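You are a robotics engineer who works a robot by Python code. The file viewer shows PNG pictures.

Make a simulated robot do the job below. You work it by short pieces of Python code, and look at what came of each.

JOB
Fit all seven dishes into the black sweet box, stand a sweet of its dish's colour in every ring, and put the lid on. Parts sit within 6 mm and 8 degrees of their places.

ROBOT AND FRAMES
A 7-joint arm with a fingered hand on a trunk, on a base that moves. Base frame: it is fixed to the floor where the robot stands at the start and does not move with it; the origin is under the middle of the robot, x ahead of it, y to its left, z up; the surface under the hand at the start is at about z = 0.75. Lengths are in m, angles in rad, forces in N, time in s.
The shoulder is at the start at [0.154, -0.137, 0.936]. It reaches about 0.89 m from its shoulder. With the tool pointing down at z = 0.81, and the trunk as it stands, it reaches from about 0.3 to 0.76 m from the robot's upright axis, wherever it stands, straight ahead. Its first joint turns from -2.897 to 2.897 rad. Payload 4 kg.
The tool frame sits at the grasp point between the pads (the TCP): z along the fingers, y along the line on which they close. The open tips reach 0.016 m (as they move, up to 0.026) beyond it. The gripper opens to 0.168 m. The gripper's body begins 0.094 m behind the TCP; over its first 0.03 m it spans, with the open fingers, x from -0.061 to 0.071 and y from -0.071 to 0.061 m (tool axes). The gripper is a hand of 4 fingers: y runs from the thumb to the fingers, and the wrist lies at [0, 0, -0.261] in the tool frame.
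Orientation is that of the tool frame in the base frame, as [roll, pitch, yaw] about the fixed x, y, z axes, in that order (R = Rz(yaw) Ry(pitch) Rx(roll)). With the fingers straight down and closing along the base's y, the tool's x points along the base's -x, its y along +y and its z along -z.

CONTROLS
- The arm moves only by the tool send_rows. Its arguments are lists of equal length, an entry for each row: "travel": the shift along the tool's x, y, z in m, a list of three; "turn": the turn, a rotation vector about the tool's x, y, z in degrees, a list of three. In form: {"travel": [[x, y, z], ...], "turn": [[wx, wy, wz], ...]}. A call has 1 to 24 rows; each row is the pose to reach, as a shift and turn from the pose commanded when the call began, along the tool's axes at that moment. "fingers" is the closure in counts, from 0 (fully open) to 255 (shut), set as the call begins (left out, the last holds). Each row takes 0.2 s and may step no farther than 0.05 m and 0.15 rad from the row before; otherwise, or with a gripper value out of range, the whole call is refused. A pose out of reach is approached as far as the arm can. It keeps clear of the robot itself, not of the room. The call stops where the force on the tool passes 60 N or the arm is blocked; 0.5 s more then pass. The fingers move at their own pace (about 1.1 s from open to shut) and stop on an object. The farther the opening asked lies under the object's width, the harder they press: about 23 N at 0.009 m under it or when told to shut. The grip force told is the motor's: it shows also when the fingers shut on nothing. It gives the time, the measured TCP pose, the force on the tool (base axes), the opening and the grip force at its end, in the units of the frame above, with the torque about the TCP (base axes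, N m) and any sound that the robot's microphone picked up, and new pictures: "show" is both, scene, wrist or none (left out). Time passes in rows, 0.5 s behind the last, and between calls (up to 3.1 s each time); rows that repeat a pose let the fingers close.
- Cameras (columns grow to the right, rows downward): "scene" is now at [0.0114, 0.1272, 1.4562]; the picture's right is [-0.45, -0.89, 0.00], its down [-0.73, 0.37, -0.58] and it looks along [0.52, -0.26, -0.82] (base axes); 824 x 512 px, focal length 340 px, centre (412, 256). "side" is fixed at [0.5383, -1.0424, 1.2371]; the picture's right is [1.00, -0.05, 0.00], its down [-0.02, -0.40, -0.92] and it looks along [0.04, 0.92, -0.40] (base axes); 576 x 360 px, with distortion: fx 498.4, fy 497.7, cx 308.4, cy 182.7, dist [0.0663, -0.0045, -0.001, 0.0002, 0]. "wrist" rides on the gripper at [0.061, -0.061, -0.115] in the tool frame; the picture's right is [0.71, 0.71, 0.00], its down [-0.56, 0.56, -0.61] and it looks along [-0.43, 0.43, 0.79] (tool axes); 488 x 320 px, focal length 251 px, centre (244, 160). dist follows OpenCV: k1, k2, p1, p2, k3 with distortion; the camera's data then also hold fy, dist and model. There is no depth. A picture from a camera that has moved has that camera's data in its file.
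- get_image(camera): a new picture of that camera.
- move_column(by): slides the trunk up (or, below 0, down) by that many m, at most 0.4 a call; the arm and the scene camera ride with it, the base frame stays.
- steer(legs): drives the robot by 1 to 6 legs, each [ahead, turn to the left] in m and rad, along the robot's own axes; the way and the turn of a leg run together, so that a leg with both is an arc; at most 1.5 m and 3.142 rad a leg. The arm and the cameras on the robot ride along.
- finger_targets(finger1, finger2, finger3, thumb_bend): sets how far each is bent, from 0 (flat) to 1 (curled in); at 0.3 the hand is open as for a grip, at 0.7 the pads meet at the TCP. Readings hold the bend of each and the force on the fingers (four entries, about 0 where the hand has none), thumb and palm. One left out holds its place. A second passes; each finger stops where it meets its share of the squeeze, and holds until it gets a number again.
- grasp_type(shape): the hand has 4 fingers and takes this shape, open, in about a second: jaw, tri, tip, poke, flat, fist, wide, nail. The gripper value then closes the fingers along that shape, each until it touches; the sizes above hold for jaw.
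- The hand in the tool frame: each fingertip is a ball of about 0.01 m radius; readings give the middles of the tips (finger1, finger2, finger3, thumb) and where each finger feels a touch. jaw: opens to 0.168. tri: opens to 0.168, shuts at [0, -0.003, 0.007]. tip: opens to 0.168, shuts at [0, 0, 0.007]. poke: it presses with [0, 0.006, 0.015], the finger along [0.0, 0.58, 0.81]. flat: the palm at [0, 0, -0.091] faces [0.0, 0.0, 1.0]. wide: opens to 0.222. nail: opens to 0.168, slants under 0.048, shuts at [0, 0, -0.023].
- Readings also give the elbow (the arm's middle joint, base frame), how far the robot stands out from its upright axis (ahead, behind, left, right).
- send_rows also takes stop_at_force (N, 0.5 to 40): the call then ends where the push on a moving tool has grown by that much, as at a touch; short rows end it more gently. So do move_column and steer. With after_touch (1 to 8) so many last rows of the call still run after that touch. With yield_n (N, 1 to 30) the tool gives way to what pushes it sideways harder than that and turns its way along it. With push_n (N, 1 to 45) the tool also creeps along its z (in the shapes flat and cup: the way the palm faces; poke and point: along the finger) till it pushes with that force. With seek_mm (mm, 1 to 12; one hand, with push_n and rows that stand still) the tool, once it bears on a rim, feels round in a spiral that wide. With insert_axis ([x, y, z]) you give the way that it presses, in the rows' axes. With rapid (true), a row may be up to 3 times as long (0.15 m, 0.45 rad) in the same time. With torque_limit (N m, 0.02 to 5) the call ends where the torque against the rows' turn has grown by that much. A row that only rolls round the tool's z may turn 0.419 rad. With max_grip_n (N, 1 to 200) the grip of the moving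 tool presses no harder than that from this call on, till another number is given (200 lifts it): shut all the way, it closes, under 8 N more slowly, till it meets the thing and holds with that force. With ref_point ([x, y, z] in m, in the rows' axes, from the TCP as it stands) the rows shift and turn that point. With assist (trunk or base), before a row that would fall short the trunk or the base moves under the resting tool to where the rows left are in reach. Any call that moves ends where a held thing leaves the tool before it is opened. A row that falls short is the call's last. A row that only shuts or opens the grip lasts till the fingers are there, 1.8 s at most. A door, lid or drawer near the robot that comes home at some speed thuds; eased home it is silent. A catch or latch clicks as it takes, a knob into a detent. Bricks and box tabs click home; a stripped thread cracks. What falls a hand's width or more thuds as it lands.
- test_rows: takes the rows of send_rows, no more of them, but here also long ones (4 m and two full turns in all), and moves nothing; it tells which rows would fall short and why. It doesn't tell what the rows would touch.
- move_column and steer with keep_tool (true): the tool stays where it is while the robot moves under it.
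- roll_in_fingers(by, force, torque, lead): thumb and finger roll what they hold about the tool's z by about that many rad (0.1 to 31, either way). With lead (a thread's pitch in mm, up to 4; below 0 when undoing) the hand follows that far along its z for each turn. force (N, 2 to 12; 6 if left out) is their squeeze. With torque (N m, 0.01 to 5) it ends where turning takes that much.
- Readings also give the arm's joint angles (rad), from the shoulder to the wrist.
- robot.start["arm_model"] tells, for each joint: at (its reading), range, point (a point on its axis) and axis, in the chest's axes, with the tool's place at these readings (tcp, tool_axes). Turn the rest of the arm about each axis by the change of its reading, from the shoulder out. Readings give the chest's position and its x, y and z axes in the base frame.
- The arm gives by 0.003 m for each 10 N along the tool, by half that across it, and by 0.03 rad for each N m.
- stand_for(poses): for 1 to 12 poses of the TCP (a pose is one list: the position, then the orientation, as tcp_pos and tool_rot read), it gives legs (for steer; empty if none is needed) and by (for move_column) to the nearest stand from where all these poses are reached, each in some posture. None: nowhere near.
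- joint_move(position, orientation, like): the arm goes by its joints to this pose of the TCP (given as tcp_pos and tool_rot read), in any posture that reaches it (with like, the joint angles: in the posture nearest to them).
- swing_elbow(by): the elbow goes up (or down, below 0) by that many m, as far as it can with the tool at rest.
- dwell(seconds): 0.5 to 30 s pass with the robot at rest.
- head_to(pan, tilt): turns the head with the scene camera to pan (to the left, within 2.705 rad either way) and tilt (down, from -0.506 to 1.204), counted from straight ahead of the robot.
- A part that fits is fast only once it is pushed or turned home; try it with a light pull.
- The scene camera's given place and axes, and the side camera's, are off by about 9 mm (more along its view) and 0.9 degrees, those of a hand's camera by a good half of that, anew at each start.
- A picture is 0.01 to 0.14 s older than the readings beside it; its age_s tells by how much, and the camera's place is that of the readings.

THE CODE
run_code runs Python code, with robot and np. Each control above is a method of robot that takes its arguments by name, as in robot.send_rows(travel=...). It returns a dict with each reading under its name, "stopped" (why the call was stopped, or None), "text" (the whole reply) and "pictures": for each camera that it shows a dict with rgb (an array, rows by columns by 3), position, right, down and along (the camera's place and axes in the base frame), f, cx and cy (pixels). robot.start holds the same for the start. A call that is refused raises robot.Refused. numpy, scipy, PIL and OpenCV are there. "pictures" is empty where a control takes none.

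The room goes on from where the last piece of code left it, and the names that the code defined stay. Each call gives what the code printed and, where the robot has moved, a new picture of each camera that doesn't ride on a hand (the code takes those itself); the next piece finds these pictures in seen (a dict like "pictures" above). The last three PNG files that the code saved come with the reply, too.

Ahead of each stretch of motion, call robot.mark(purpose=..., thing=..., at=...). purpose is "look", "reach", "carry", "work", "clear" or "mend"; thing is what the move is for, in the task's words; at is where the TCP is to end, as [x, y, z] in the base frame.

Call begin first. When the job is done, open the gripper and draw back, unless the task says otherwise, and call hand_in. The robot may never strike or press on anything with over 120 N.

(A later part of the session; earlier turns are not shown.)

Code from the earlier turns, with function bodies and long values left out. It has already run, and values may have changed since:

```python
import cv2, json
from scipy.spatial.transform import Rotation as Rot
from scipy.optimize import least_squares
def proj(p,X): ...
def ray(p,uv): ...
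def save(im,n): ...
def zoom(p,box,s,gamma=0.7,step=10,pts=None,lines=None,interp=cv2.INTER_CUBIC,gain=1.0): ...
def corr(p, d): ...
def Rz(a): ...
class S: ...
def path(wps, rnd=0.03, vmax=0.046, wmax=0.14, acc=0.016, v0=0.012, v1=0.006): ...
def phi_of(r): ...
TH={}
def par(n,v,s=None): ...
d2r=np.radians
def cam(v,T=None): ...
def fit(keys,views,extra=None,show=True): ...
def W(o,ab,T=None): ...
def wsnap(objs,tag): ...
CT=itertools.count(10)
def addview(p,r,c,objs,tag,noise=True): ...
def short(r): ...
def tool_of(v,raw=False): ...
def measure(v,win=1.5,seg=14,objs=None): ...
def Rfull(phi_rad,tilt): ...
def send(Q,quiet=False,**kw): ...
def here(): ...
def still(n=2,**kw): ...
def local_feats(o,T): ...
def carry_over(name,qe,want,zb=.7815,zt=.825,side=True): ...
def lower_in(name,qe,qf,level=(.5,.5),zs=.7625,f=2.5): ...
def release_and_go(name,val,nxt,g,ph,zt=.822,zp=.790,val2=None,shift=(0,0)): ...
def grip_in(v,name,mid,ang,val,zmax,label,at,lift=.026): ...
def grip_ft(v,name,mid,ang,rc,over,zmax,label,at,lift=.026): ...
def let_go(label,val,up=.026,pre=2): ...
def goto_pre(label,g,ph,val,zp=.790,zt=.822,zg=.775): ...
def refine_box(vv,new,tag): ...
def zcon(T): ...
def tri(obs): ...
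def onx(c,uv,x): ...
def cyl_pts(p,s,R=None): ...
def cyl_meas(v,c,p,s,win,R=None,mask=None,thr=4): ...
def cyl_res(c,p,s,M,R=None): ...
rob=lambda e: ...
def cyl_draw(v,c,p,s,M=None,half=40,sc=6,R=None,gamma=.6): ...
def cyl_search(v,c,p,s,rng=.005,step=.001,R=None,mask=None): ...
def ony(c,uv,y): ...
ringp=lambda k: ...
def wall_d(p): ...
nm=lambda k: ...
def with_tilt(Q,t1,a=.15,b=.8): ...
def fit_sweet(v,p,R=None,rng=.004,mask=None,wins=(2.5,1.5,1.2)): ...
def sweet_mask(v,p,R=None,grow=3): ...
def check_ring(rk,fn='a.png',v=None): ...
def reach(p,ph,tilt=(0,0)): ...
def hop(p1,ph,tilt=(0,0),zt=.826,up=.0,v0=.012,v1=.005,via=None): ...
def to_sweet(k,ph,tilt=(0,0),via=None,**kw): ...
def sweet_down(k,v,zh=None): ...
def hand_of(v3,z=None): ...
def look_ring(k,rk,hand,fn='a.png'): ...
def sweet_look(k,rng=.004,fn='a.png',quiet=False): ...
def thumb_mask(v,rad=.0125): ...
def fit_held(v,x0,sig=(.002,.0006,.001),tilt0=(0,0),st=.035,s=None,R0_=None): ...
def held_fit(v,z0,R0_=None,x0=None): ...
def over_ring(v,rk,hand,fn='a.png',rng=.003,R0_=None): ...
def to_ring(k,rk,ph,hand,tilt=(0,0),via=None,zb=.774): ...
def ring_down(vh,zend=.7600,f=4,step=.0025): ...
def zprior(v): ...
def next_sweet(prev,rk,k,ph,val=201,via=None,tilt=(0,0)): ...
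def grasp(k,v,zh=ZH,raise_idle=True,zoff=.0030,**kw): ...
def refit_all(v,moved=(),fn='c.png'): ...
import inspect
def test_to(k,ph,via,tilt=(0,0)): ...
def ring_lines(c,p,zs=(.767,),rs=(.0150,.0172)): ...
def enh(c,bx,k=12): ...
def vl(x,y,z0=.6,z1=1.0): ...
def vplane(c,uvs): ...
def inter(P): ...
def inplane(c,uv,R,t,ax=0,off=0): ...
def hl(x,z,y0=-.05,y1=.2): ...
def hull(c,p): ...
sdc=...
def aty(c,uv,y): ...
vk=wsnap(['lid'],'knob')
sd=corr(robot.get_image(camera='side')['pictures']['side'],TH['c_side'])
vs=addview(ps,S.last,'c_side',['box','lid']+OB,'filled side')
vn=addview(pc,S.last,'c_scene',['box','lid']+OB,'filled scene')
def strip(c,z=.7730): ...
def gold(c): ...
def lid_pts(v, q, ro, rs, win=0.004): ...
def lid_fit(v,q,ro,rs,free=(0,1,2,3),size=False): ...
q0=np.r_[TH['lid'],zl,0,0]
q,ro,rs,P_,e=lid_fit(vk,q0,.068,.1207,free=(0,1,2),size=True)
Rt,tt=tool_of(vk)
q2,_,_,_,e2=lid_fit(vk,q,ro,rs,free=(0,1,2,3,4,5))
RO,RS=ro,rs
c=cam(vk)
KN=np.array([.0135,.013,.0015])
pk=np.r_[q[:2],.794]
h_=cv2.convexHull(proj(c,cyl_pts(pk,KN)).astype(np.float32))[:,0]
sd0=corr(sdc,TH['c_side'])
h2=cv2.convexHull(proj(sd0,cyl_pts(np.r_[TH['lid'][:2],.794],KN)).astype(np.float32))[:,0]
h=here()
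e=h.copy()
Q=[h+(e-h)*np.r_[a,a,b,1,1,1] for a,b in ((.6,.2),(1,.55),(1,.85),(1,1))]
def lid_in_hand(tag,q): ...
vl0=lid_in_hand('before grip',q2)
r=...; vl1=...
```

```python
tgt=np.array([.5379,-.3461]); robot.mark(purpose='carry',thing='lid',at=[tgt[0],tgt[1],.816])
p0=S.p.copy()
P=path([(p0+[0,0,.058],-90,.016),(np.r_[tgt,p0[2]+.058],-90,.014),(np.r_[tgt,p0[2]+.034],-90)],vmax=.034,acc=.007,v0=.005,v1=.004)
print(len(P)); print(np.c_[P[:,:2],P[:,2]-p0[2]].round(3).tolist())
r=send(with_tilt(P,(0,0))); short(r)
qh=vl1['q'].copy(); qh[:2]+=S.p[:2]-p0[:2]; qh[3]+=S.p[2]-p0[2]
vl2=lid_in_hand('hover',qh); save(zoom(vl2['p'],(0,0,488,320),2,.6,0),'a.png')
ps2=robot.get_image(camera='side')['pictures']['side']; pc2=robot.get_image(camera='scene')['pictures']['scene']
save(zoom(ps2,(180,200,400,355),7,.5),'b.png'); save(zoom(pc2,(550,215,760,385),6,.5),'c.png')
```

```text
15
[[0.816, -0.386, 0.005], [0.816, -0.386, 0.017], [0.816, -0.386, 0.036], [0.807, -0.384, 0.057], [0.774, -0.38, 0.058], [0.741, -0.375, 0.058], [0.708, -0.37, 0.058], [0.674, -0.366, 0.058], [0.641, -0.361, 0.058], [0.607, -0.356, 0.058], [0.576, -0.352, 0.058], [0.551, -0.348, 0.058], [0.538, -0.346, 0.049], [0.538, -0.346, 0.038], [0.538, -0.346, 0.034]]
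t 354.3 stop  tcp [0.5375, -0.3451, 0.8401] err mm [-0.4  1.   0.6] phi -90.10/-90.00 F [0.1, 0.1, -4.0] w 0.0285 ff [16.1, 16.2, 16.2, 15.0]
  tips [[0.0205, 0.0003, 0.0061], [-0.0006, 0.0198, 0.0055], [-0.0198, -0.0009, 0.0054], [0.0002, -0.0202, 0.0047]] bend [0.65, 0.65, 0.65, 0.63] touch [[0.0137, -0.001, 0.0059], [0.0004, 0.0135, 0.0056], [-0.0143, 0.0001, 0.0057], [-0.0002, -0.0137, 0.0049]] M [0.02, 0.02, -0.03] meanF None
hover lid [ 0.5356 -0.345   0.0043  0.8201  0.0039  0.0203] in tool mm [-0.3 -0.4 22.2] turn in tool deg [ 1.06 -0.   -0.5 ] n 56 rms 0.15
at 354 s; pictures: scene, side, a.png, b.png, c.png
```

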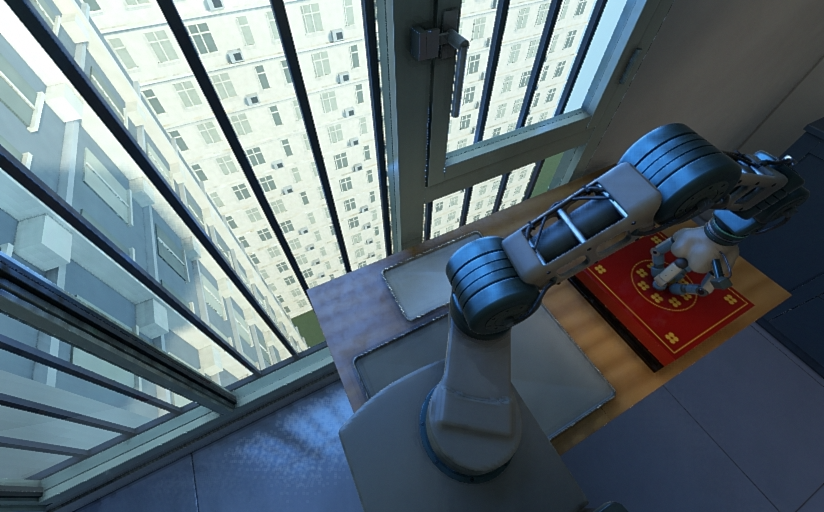

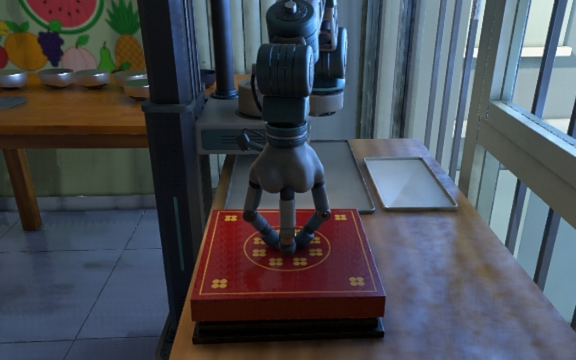

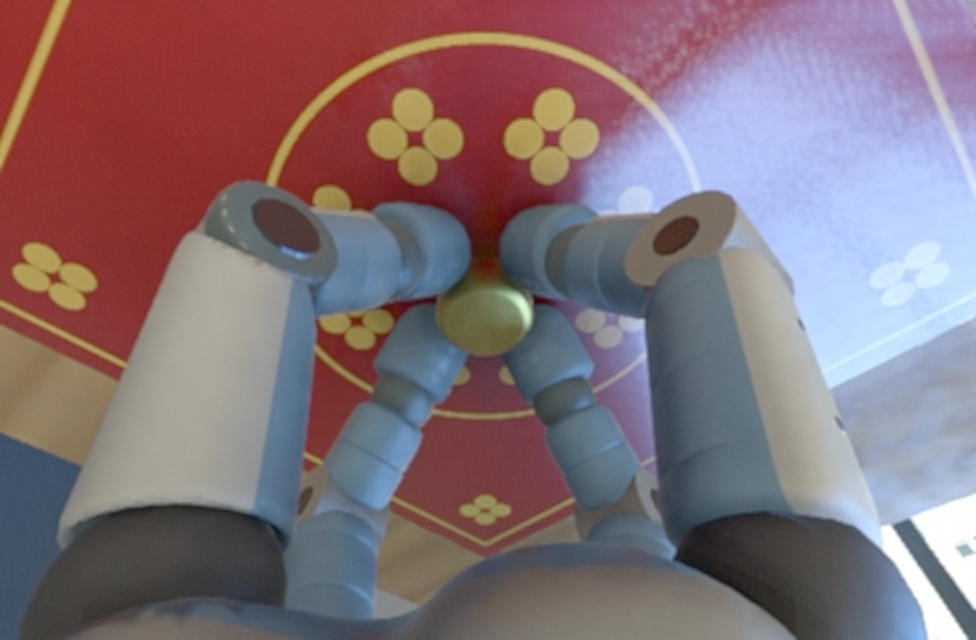

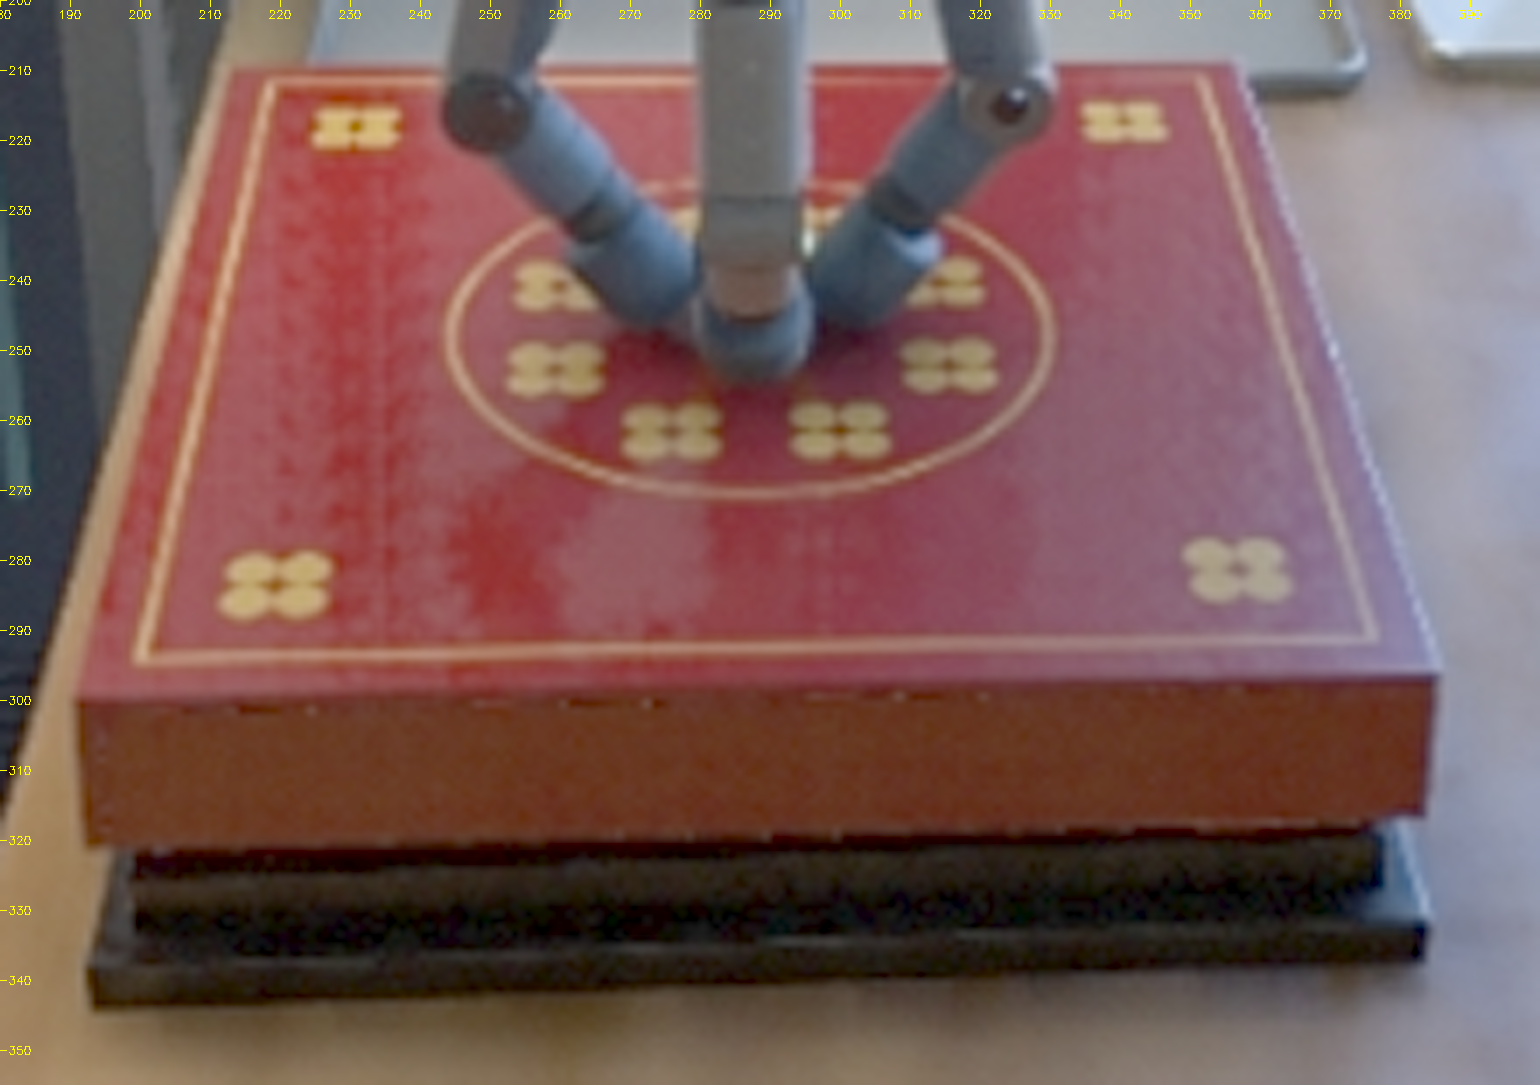

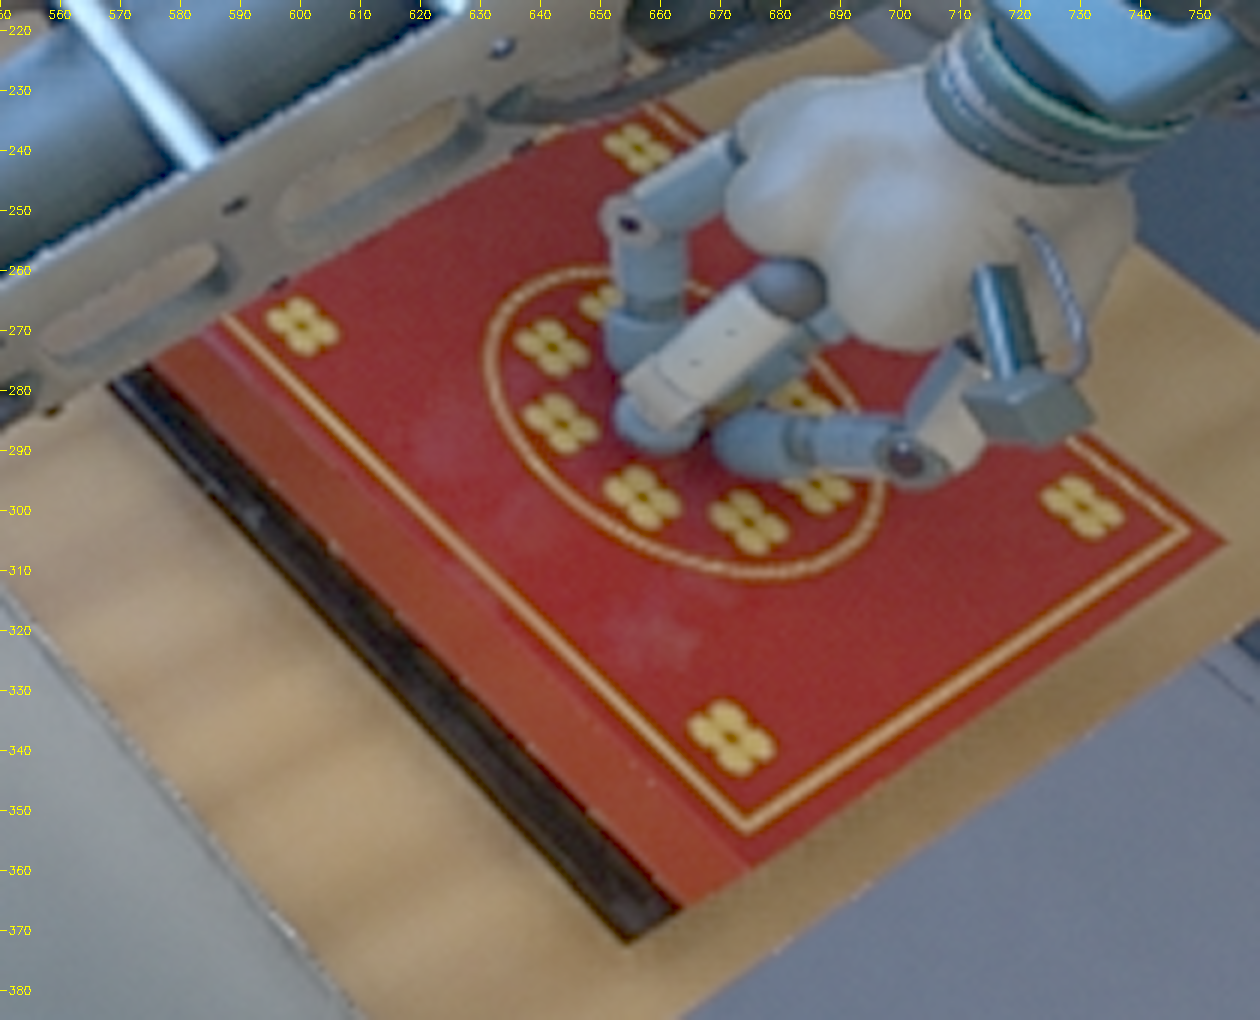

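```python
def lid_hull_mask(v,q,grow=2):
    c=cam(v); R=Rot.from_rotvec([q[4],q[5],0]).as_matrix()@Rz(q[2]); t=np.r_[q[:2],q[3]]
    X=np.array([[a*.131,b*.131,z] for a in(-1,1) for b in(-1,1) for z in (0,-.0362)])@R.T+t
    m=np.zeros(v['mask'].shape,np.uint8); cv2.fillConvexPoly(m,cv2.convexHull(np.round(proj(c,X)).astype(np.int32)),1)
    return cv2.dilate(m,np.ones((2*grow+1,)*2,np.uint8))>0
def lid_vs_box(ps,pc,q,arm=None,show=True):
    a=addview(ps,S.last,'c_side',['box'],'lid side'); b=addview(pc,S.last,'c_scene',['box'],'lid scene')
    for v_,ref,sg in ((a,vs,[.0002]*3+[.0002]*3),(b,vn,[.0015]*3+[.001]*3)):
        v_['n']='n%d'%next(CT); par(v_['n'],TH[ref['n']].copy(),sg); v_['skip']=(0,3)
    if arm is not None:
        mm=np.zeros(b['mask'].shape,np.uint8); cv2.fillPoly(mm,[np.array(arm)],1); b['mask']|=mm>0
    for v_ in (a,b):
        m0=v_['mask'].copy(); v_['mask']=m0|lid_hull_mask(v_,q,1)
        for wn in (1.8,1.2): measure(v_,wn); fit([v_['n']],[v_],show=False)
        v_['mask']=m0
    q=np.array(q,float)
    for win in (.007,.006,.006):
        D=[]
        for v_ in (a,b):
            c=cam(v_); P_=lid_pts(v_,q,RO,RS,win); v_['P']=P_
            D.append((np.array(c['position']),ray(c,np.array([p[2] for p in P_])),np.array([p[0] for p in P_]),np.array([p[1] for p in P_]),c['f']))
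        def f(x):
            R=Rot.from_rotvec([x[4],x[5],0]).as_matrix()@Rz(x[2]); t=np.r_[x[:2],x[3]]; out=[]
            for o,d,ty,n,ff in D:
                s=((t-o)@R[:,2])/(d@R[:,2]); L=((o+d*s[:,None]-t)@R)[:,:2]
                out.append(rob(np.where(ty==0,np.linalg.norm(L,axis=1)-RO,(L*n).sum(1)-RS)/(s*.25/ff)))
            return np.concatenate(out)
        s_=least_squares(f,q,x_scale=.001); q=s_.x
    sd_=np.sqrt(np.diag(np.linalg.inv(s_.jac.T@s_.jac))); R=Rot.from_rotvec([q[4],q[5],0]).as_matrix()@Rz(q[2]); foot=np.r_[q[:2],q[3]]-R[:,2]*TH['lH'][0]
    print('lid',q.round(4),'sd',sd_.round(4),'n',[len(v_['P']) for v_ in (a,b)],'rms %.2f'%np.sqrt(np.mean(s_.fun**2)),'box edges',[len(v_['M']) for v_ in (a,b)],'scene shift',(TH[b['n']]-TH[vn['n']]).round(4))
    print('foot - box mm',((foot[:2]-TH['box'][:2])*1000).round(1),'foot z %.4f'%foot[2],'yaw - box deg %.2f'%np.degrees(q[2]-TH['box'][2]),'tilt deg',np.degrees(q[4:]).round(2))
    if show:
        Ls=[(np.array([[x_*.131,y_*.131,z] for x_,y_ in ((-1,-1),(1,-1),(1,1),(-1,1),(-1,-1))])@R.T+np.r_[q[:2],q[3]]) for z in (0,-.0362)]
        Ls+=[np.array([W('box',[x_*h,y_*h])+[0,0,z] for x_,y_ in ((-1,-1),(1,-1),(1,1),(-1,1),(-1,-1))]) for h,z in ((TH['fo'][0]/2,TH['fz'][0]),(TH['fo'][0]/2,TH['fz'][0]-TH['fh'][0]))]
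        dense=lambda L: np.vstack([np.linspace(L[i],L[i+1],8) for i in range(4)])
        save(zoom(cam(a),(180,200,400,355),7,.5,lines=[proj(cam(a),dense(L)) for L in Ls],pts=[p[2] for p in a['P']]),'a.png')
        save(zoom(cam(b),(550,215,760,385),6,.5,lines=[proj(cam(b),dense(L)) for L in Ls],pts=[p[2] for p in b['P']]),'b.png')
    return q,foot
ARM=[(500,200),(700,150),(690,228),(640,240),(560,288),(500,330)]
qh,foot=lid_vs_box(ps2,pc2,vl2['q'],ARM)
print(S.last['tool_rot'], TH['box'])
```

```text
lid [ 0.5367 -0.3439  0.01    0.8184  0.0039  0.0162] sd [0.     0.0001 0.0006 0.     0.0005 0.0006] n [156, 112] rms 0.49 box edges [24, 12] scene shift [-0.0001  0.0001  0.0001 -0.     -0.     -0.    ]
foot - box mm [-1.4  1.5] foot z 0.7823 yaw - box deg 0.05 tilt deg [0.22 0.93]
[-3.139, -0.004, 1.569] [ 0.5376 -0.3453  0.0091]
at 354 s; pictures: a.png, b.png
```

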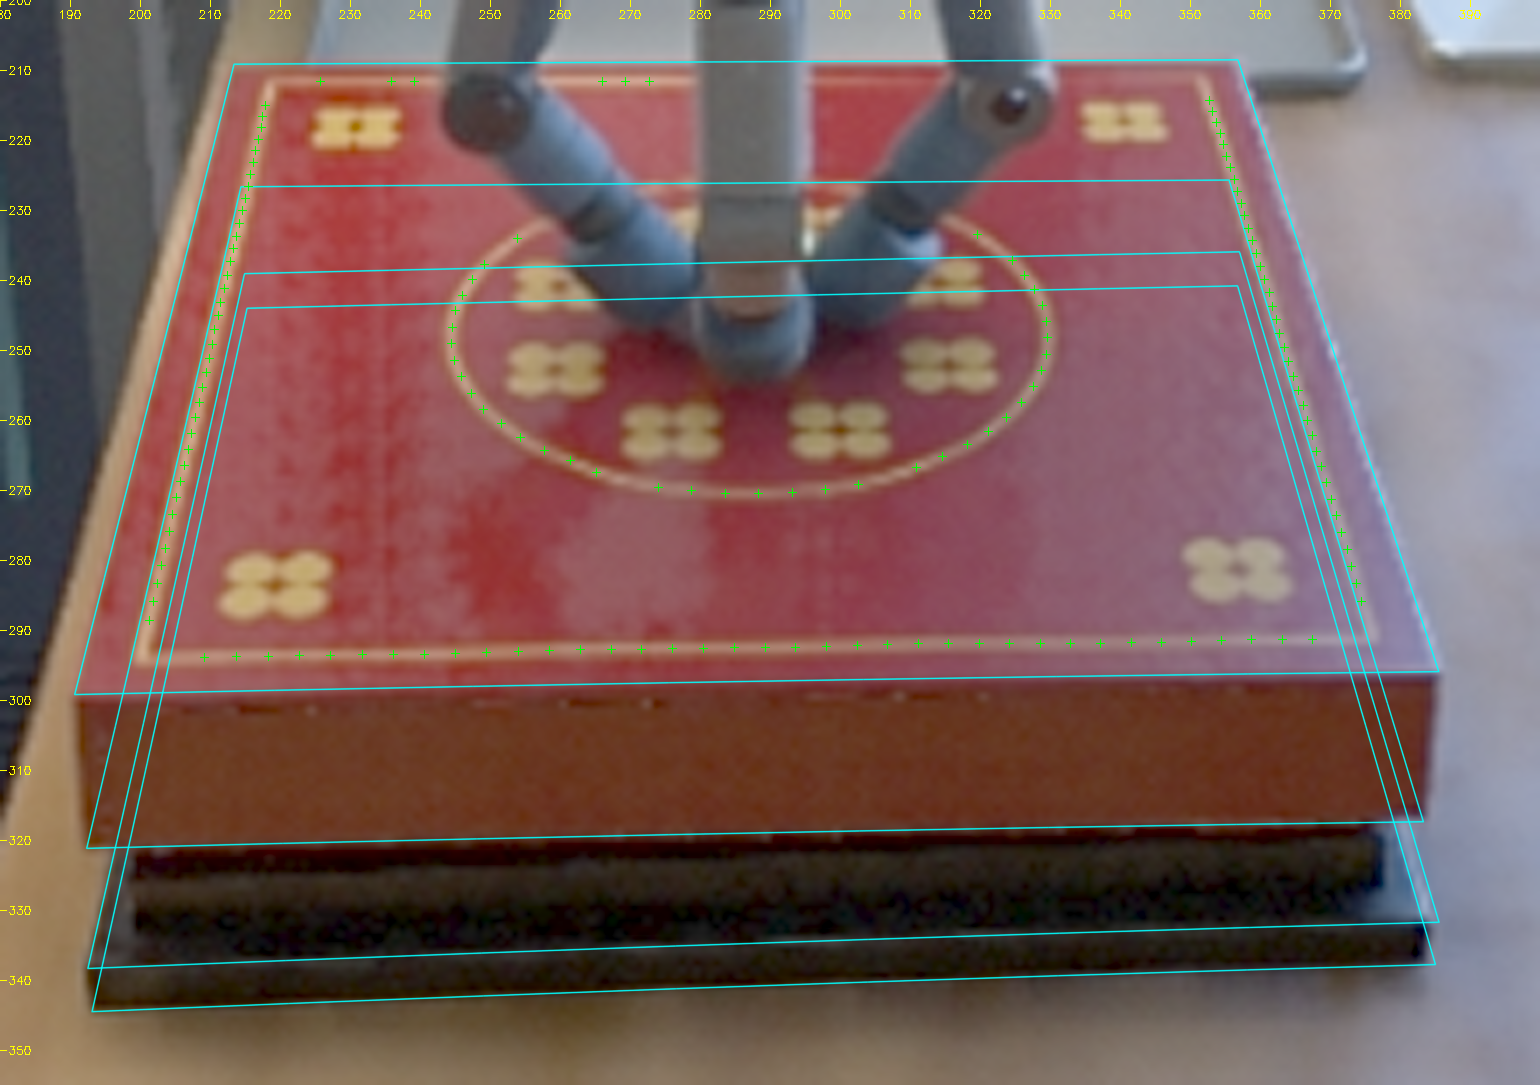

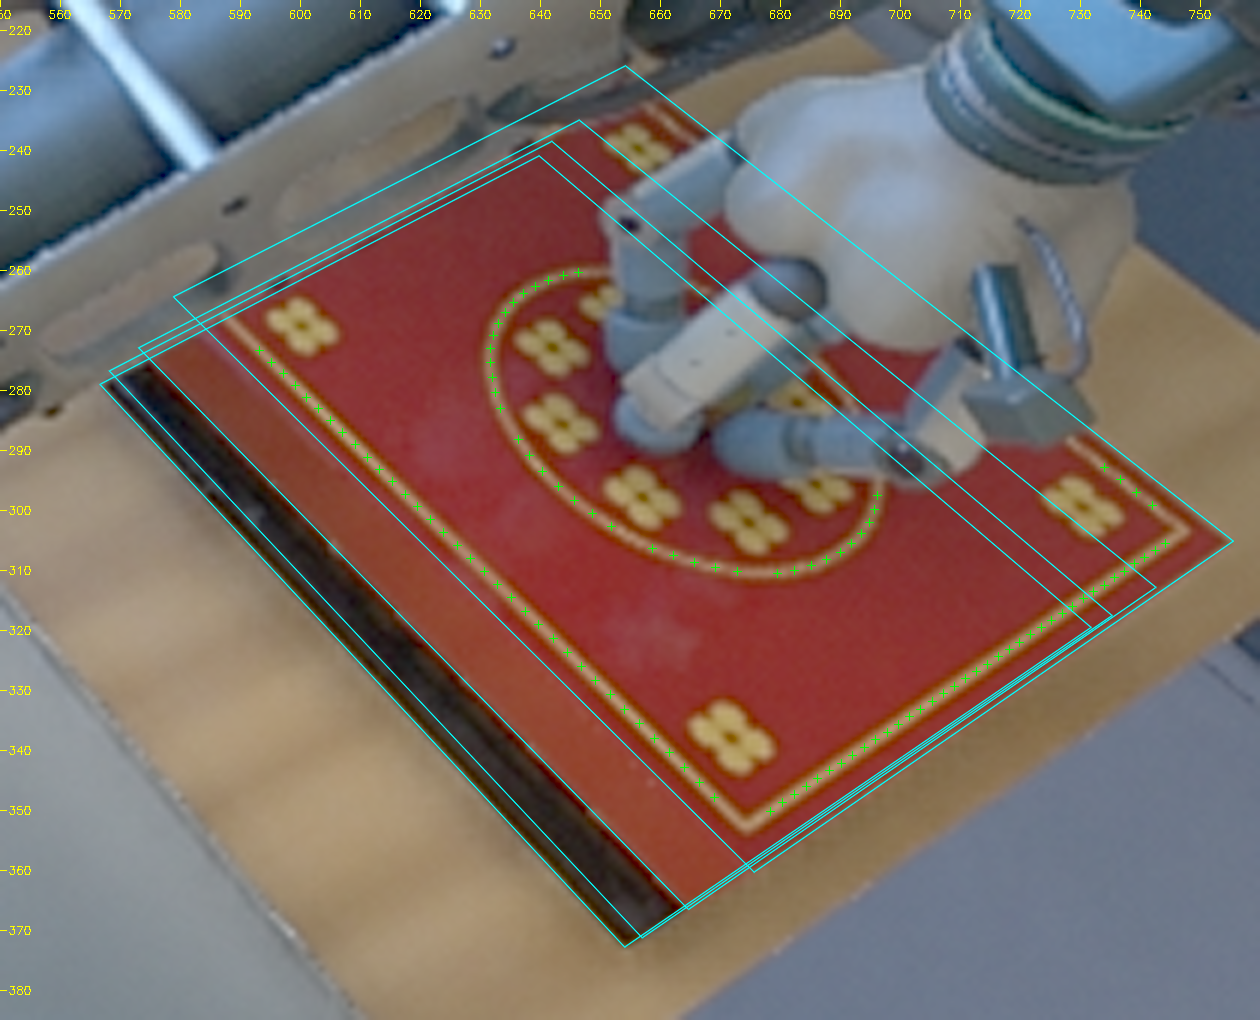

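```python
robot.mark(purpose='carry',thing='lid',at=[.5376,-.3467,.815])
h=here(); e=h.copy(); e[:2]=[.5376,-.3467]; e[4:6]=d2r(np.array([-.15,-.85])); z0=h[2]; zr0=S.last['tcp_pos'][2]
Q=[]
for a,dz in ((.6,.0015),(1,.004),(1,.007),(1,.010),(1,.0135),(1,.0175),(1,.021),(1,.024),(1,.0265),(1,.029)):
    q=h+(e-h)*a; q[2]=z0-dz; Q.append(q)
r=send(Q,stop_at_force=4.5); short(r); print(r['text'][:400]); print('went down %.1f mm'%((zr0-r['tcp_pos'][2])*1000))
qg=qh.copy(); qg[3]-=zr0-r['tcp_pos'][2]; qg[4:]=0
vl3=lid_in_hand('down',qg)
ps3=robot.get_image(camera='side')['pictures']['side']; pc3=robot.get_image(camera='scene')['pictures']['scene']
q3,foot3=lid_vs_box(ps3,pc3,qg,[(500,200),(700,150),(690,232),(640,246),(560,294),(500,335)],show=False)
save(zoom(ps3,(180,200,400,355),7,.5),'b.png'); save(zoom(pc3,(550,215,760,385),6,.5),'c.png')
```

```text
t 357.0 stop stopped in row 10: the force on the tool changed by as much  tcp [0.5362, -0.3467, 0.8148] err mm [-2.1  0.4  0.2] phi -89.99/-89.99 F [-0.9, 0.1, -2.0] w 0.0285 ff [16.6, 16.7, 16.8, 15.7]
  tips [[0.0205, 0.0003, 0.0061], [-0.0006, 0.0192, 0.0052], [-0.0198, -0.0009, 0.0054], [0.0002, -0.0202, 0.0047]] bend [0.65, 0.65, 0.65, 0.63] touch [[0.015, 0.0, 0.0059], [-0.0007, 0.014, 0.0062], [-0.0142, 0.0003, 0.0058], [-0.0004, -0.014, 0.0053]] M [0.0, -0.03, 0.03] meanF None
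clock: 357.0
tcp_pos: [0.5362, -0.3467, 0.8148]
tool_rot: [3.131, 0.002, 1.571]
force: [-0.9, 0.1, -2.0]
moment: [0.0, -0.03, 0.03]
gripper_width: 0.0285
gripper_force: 20.3
shape: jaw
bend: [0.65, 0.65, 0.65, 0.63]
finger forces: [16.6, 16.7, 16.8, 0.0, 15.7, 0.0]
fingertips: [[0.0205, 0.0003, 0.0061], [-0.0006, 0.0192, 0.0052], [-0.0198, -0.0009, 0.0054], [0.0002, -0.0202, 0.0047]]
touch: [[0.01
went down 25.3 mm
down lid [ 0.5359 -0.3454  0.006   0.7948  0.0006  0.0046] in tool mm [-0.3 -0.4 22.2] turn in tool deg [ 0.87  0.09 -0.56] n 56 rms 0.13
lid [ 0.5372 -0.3456  0.0117  0.7939 -0.0012 -0.0014] sd [0.     0.0001 0.0006 0.     0.0005 0.0007] n [157, 109] rms 0.42 box edges [12, 6] scene shift [-0.0001  0.0001  0.     -0.     -0.0001  0.    ]
foot - box mm [-0.3 -0.3] foot z 0.7577 yaw - box deg 0.15 tilt deg [-0.07 -0.08]
at 357 s; pictures: scene, side, b.png, c.png
```

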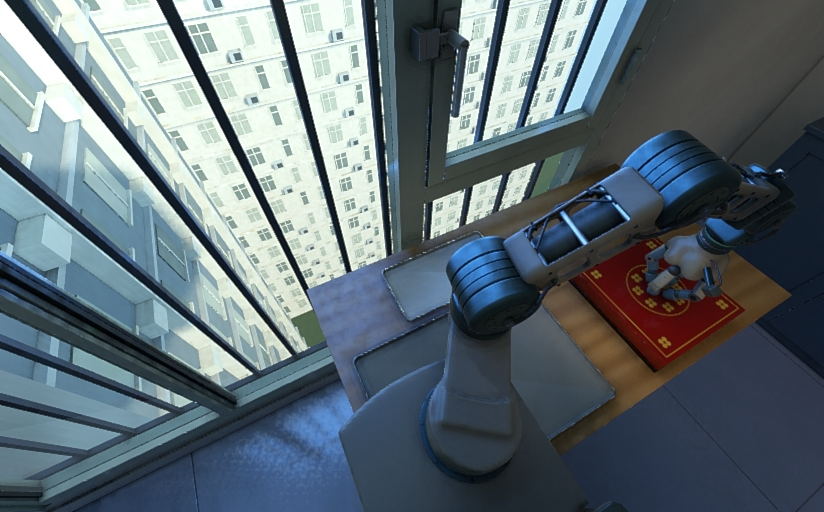

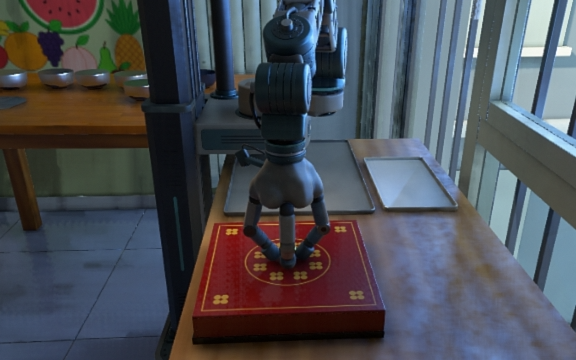

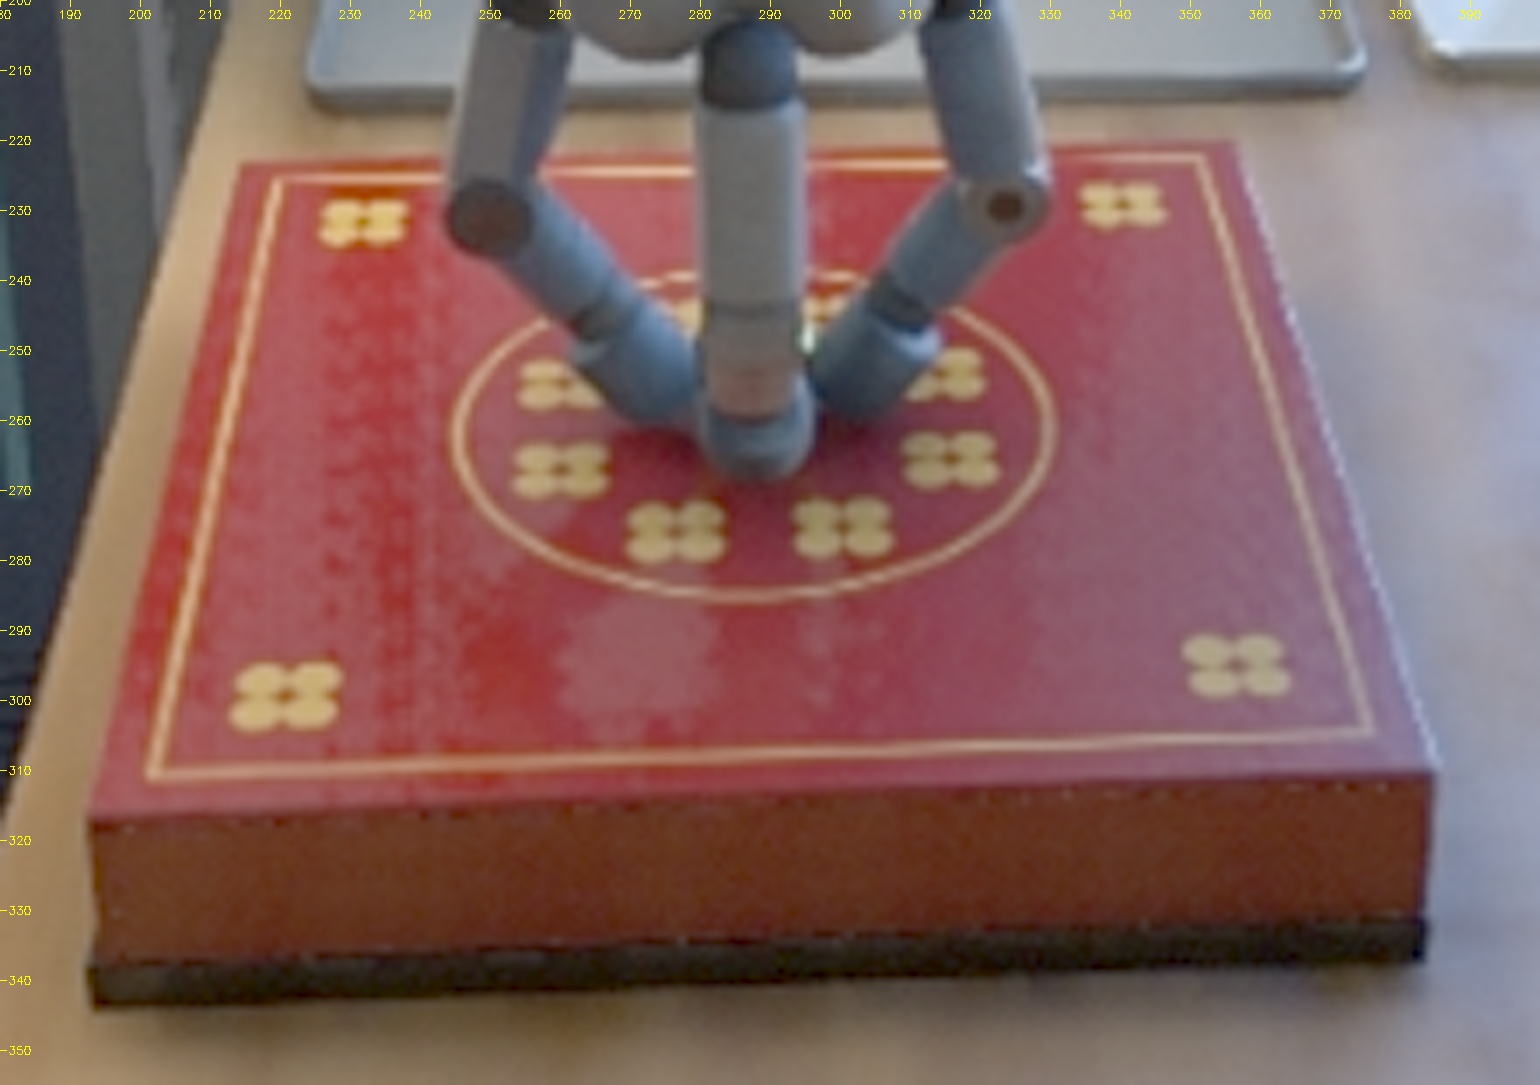

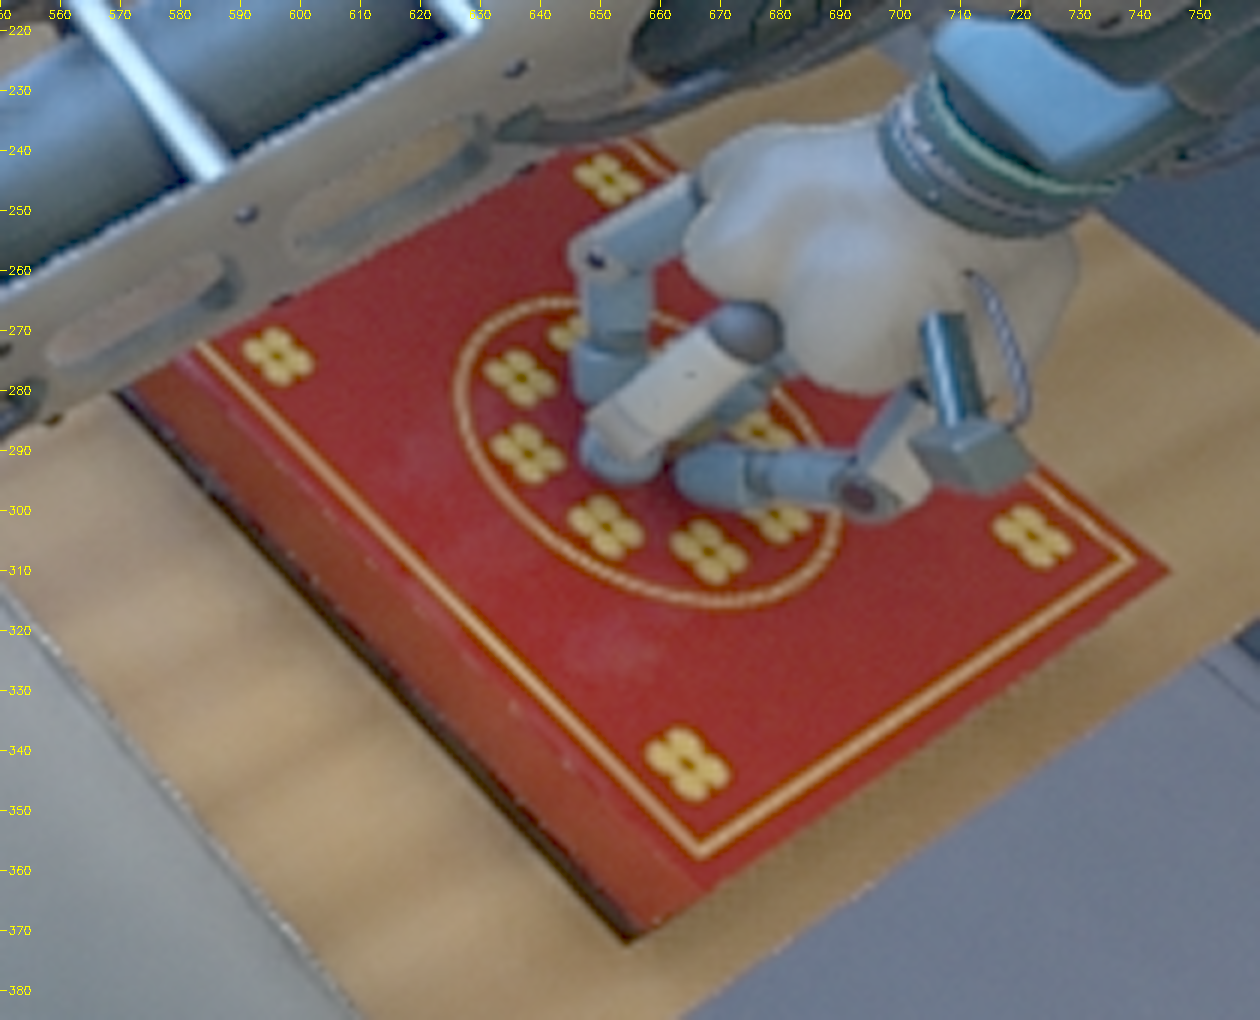

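```python
robot.mark(purpose='work',thing='lid',at=[S.p[0],S.p[1],S.p[2]-.002])
h=here(); h[0]=.5373
r=send([h+[0,0,-dz,0,0,0] for dz in (.002,.004,.006)],stop_at_force=14); short(r)
print([l for l in r['text'].split('\n') if 'sound' in l or 'click' in l or 'stop' in l])
vl4=lid_in_hand('pressed',vl3['q'])
top=np.array([.56,-.30,.93]); robot.mark(purpose='clear',thing='lid',at=top.tolist())
h=here(); up=lambda dz: h+[0,0,dz,0,0,0]
Q=[up(.001),up(.002),up(.003),up(.010),up(.026)]
a=Q[-1].copy(); e=a.copy(); e[:3]=top; e[4:6]=0
for s,t in ((.1,.28),(.38,.58),(.7,.82),(.92,.96),(1,1)): Q.append(a+(e-a)*np.r_[s,s,t,1,s,s])
r=send(Q,fingers=0); short(r)
if r['stopped']: print(r['stopped'])
```

```text
t 358.1 stop  tcp [0.5368, -0.3464, 0.815] err mm [-0.5  0.7  6.4] phi -89.99/-89.99 F [2.0, 1.5, 10.4] w 0.029 ff [20.2, 20.1, 19.9, 17.4]
  tips [[0.0204, 0.0, 0.0048], [-0.0006, 0.0192, 0.0052], [-0.0198, -0.0009, 0.0054], [0.0002, -0.0202, 0.0047]] bend [0.65, 0.65, 0.65, 0.63] touch [[0.0148, 0.0008, 0.0066], [0.0, 0.0136, 0.0058], [-0.0139, -0.0003, 0.0058], [0.0005, -0.0139, 0.0054]] M [0.04, -0.05, 0.01] meanF None
[]
pressed lid [ 0.5362 -0.3464  0.0061  0.795  -0.0005  0.0035] in tool mm [-0.2 -0.3 21.7] turn in tool deg [ 0.9   0.32 -0.45] n 54 rms 0.11
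t 362.8 stop  tcp [0.5588, -0.2998, 0.9297] err mm [-1.2  0.2 -0.3] phi -90.10/-89.99 F [-0.2, -0.2, -0.2] w 0.1672 ff [0.0, 0.0, 0.0, 0.1]
  tips [[0.0944, -0.0002, 0.0068], [-0.0003, 0.0933, 0.0069], [-0.0933, 0.0003, 0.0067], [-0.0004, -0.0943, 0.0065]] bend [0.3, 0.3, 0.3, 0.29] touch None M [-0.01, 0.01, 0.01] meanF None
at 363 s; pictures: scene, side
```

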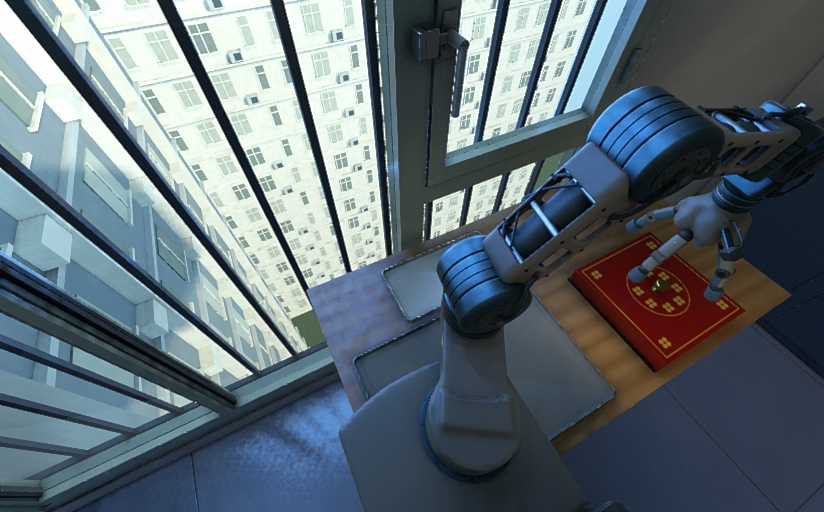

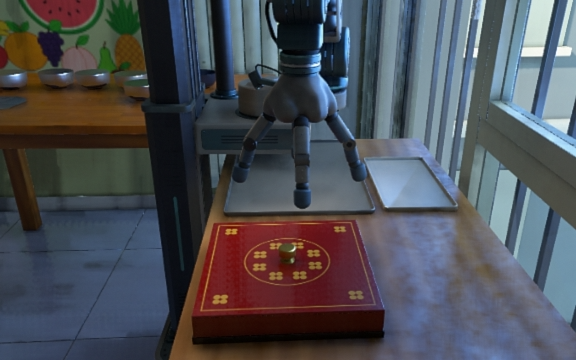

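```python
ps4=robot.get_image(camera='side')['pictures']['side']; pc4=robot.get_image(camera='scene')['pictures']['scene']
q4,foot4=lid_vs_box(ps4,pc4,q3,[(480,200),(640,90),(760,100),(740,170),(650,215),(560,275),(500,320)],show=False)
s0=robot.start['pictures']['side']
save(np.vstack([zoom(s0,(160,110,576,360),3,.55,0),zoom(ps4,(160,110,576,360),3,.55,0)]),'a.png')
save(zoom(ps4,(180,200,400,355),6,.5),'b.png')
```

```text
lid [ 0.5363 -0.3453  0.0118  0.7939 -0.0007 -0.0015] sd [0.     0.0001 0.0006 0.     0.0004 0.0006] n [174, 159] rms 0.48 box edges [12, 7] scene shift [-0.  0.  0. -0. -0.  0.]
foot - box mm [-1.3 -0.1] foot z 0.7578 yaw - box deg 0.15 tilt deg [-0.04 -0.09]
at 363 s; pictures: a.png, b.png
```

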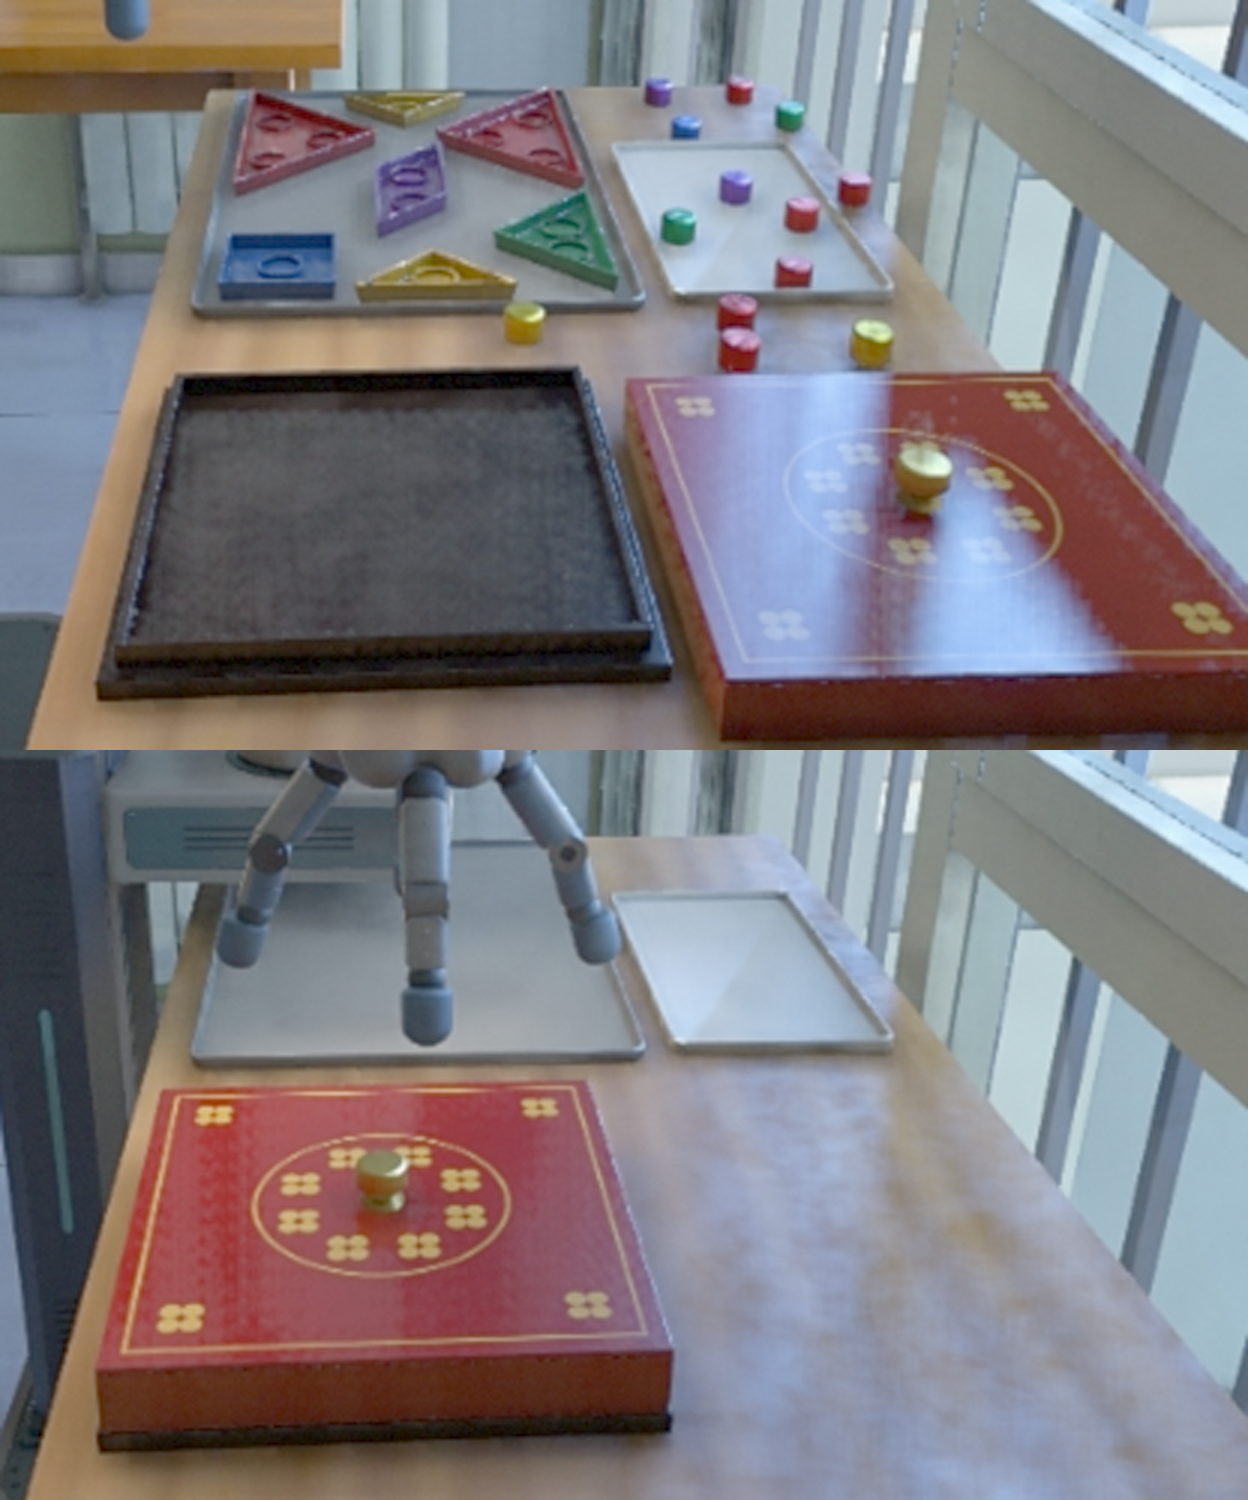

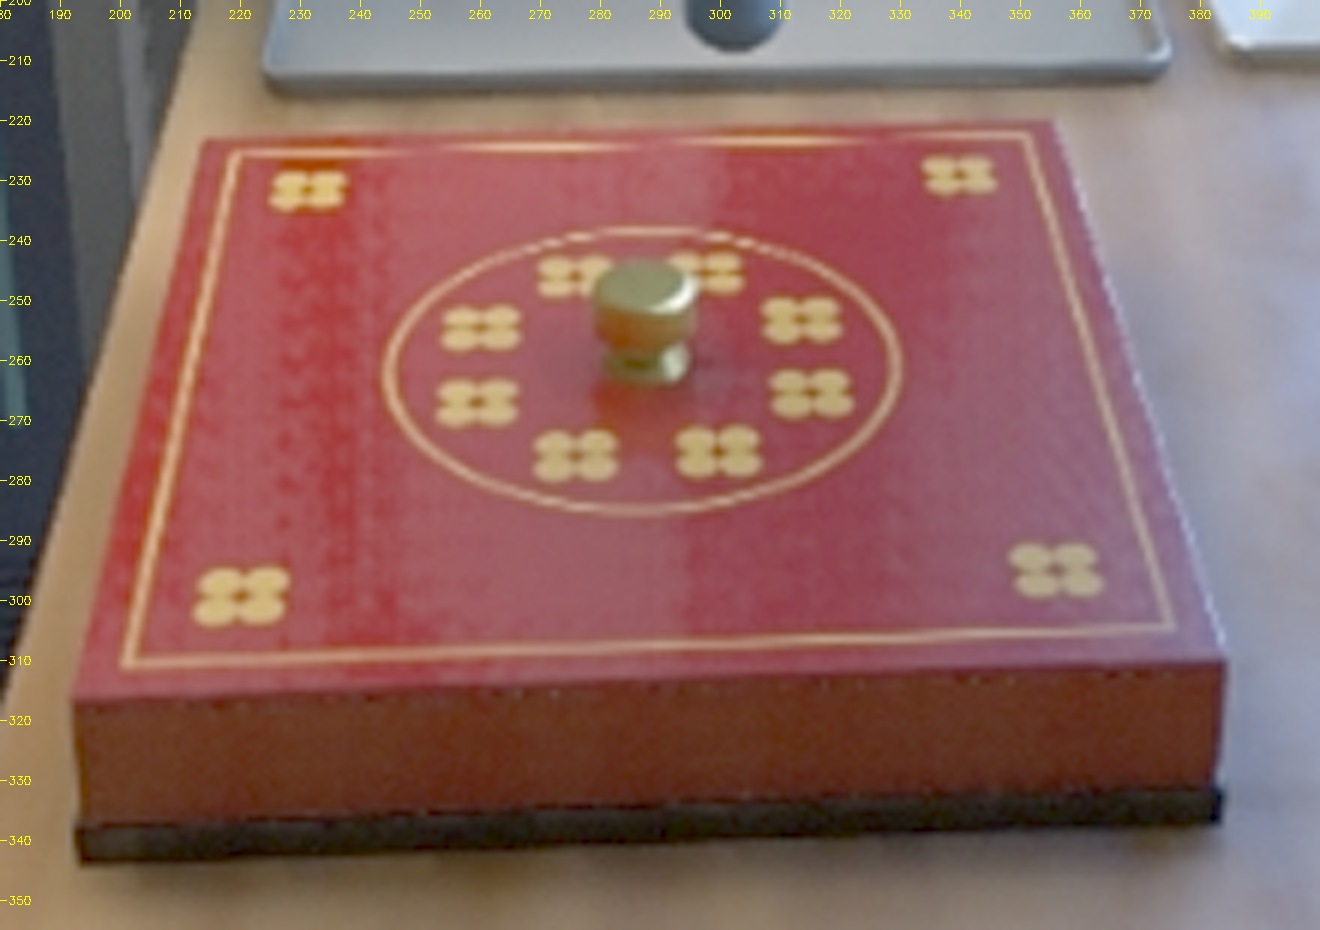

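Request:
hand_in()

```text
Handed in.
```

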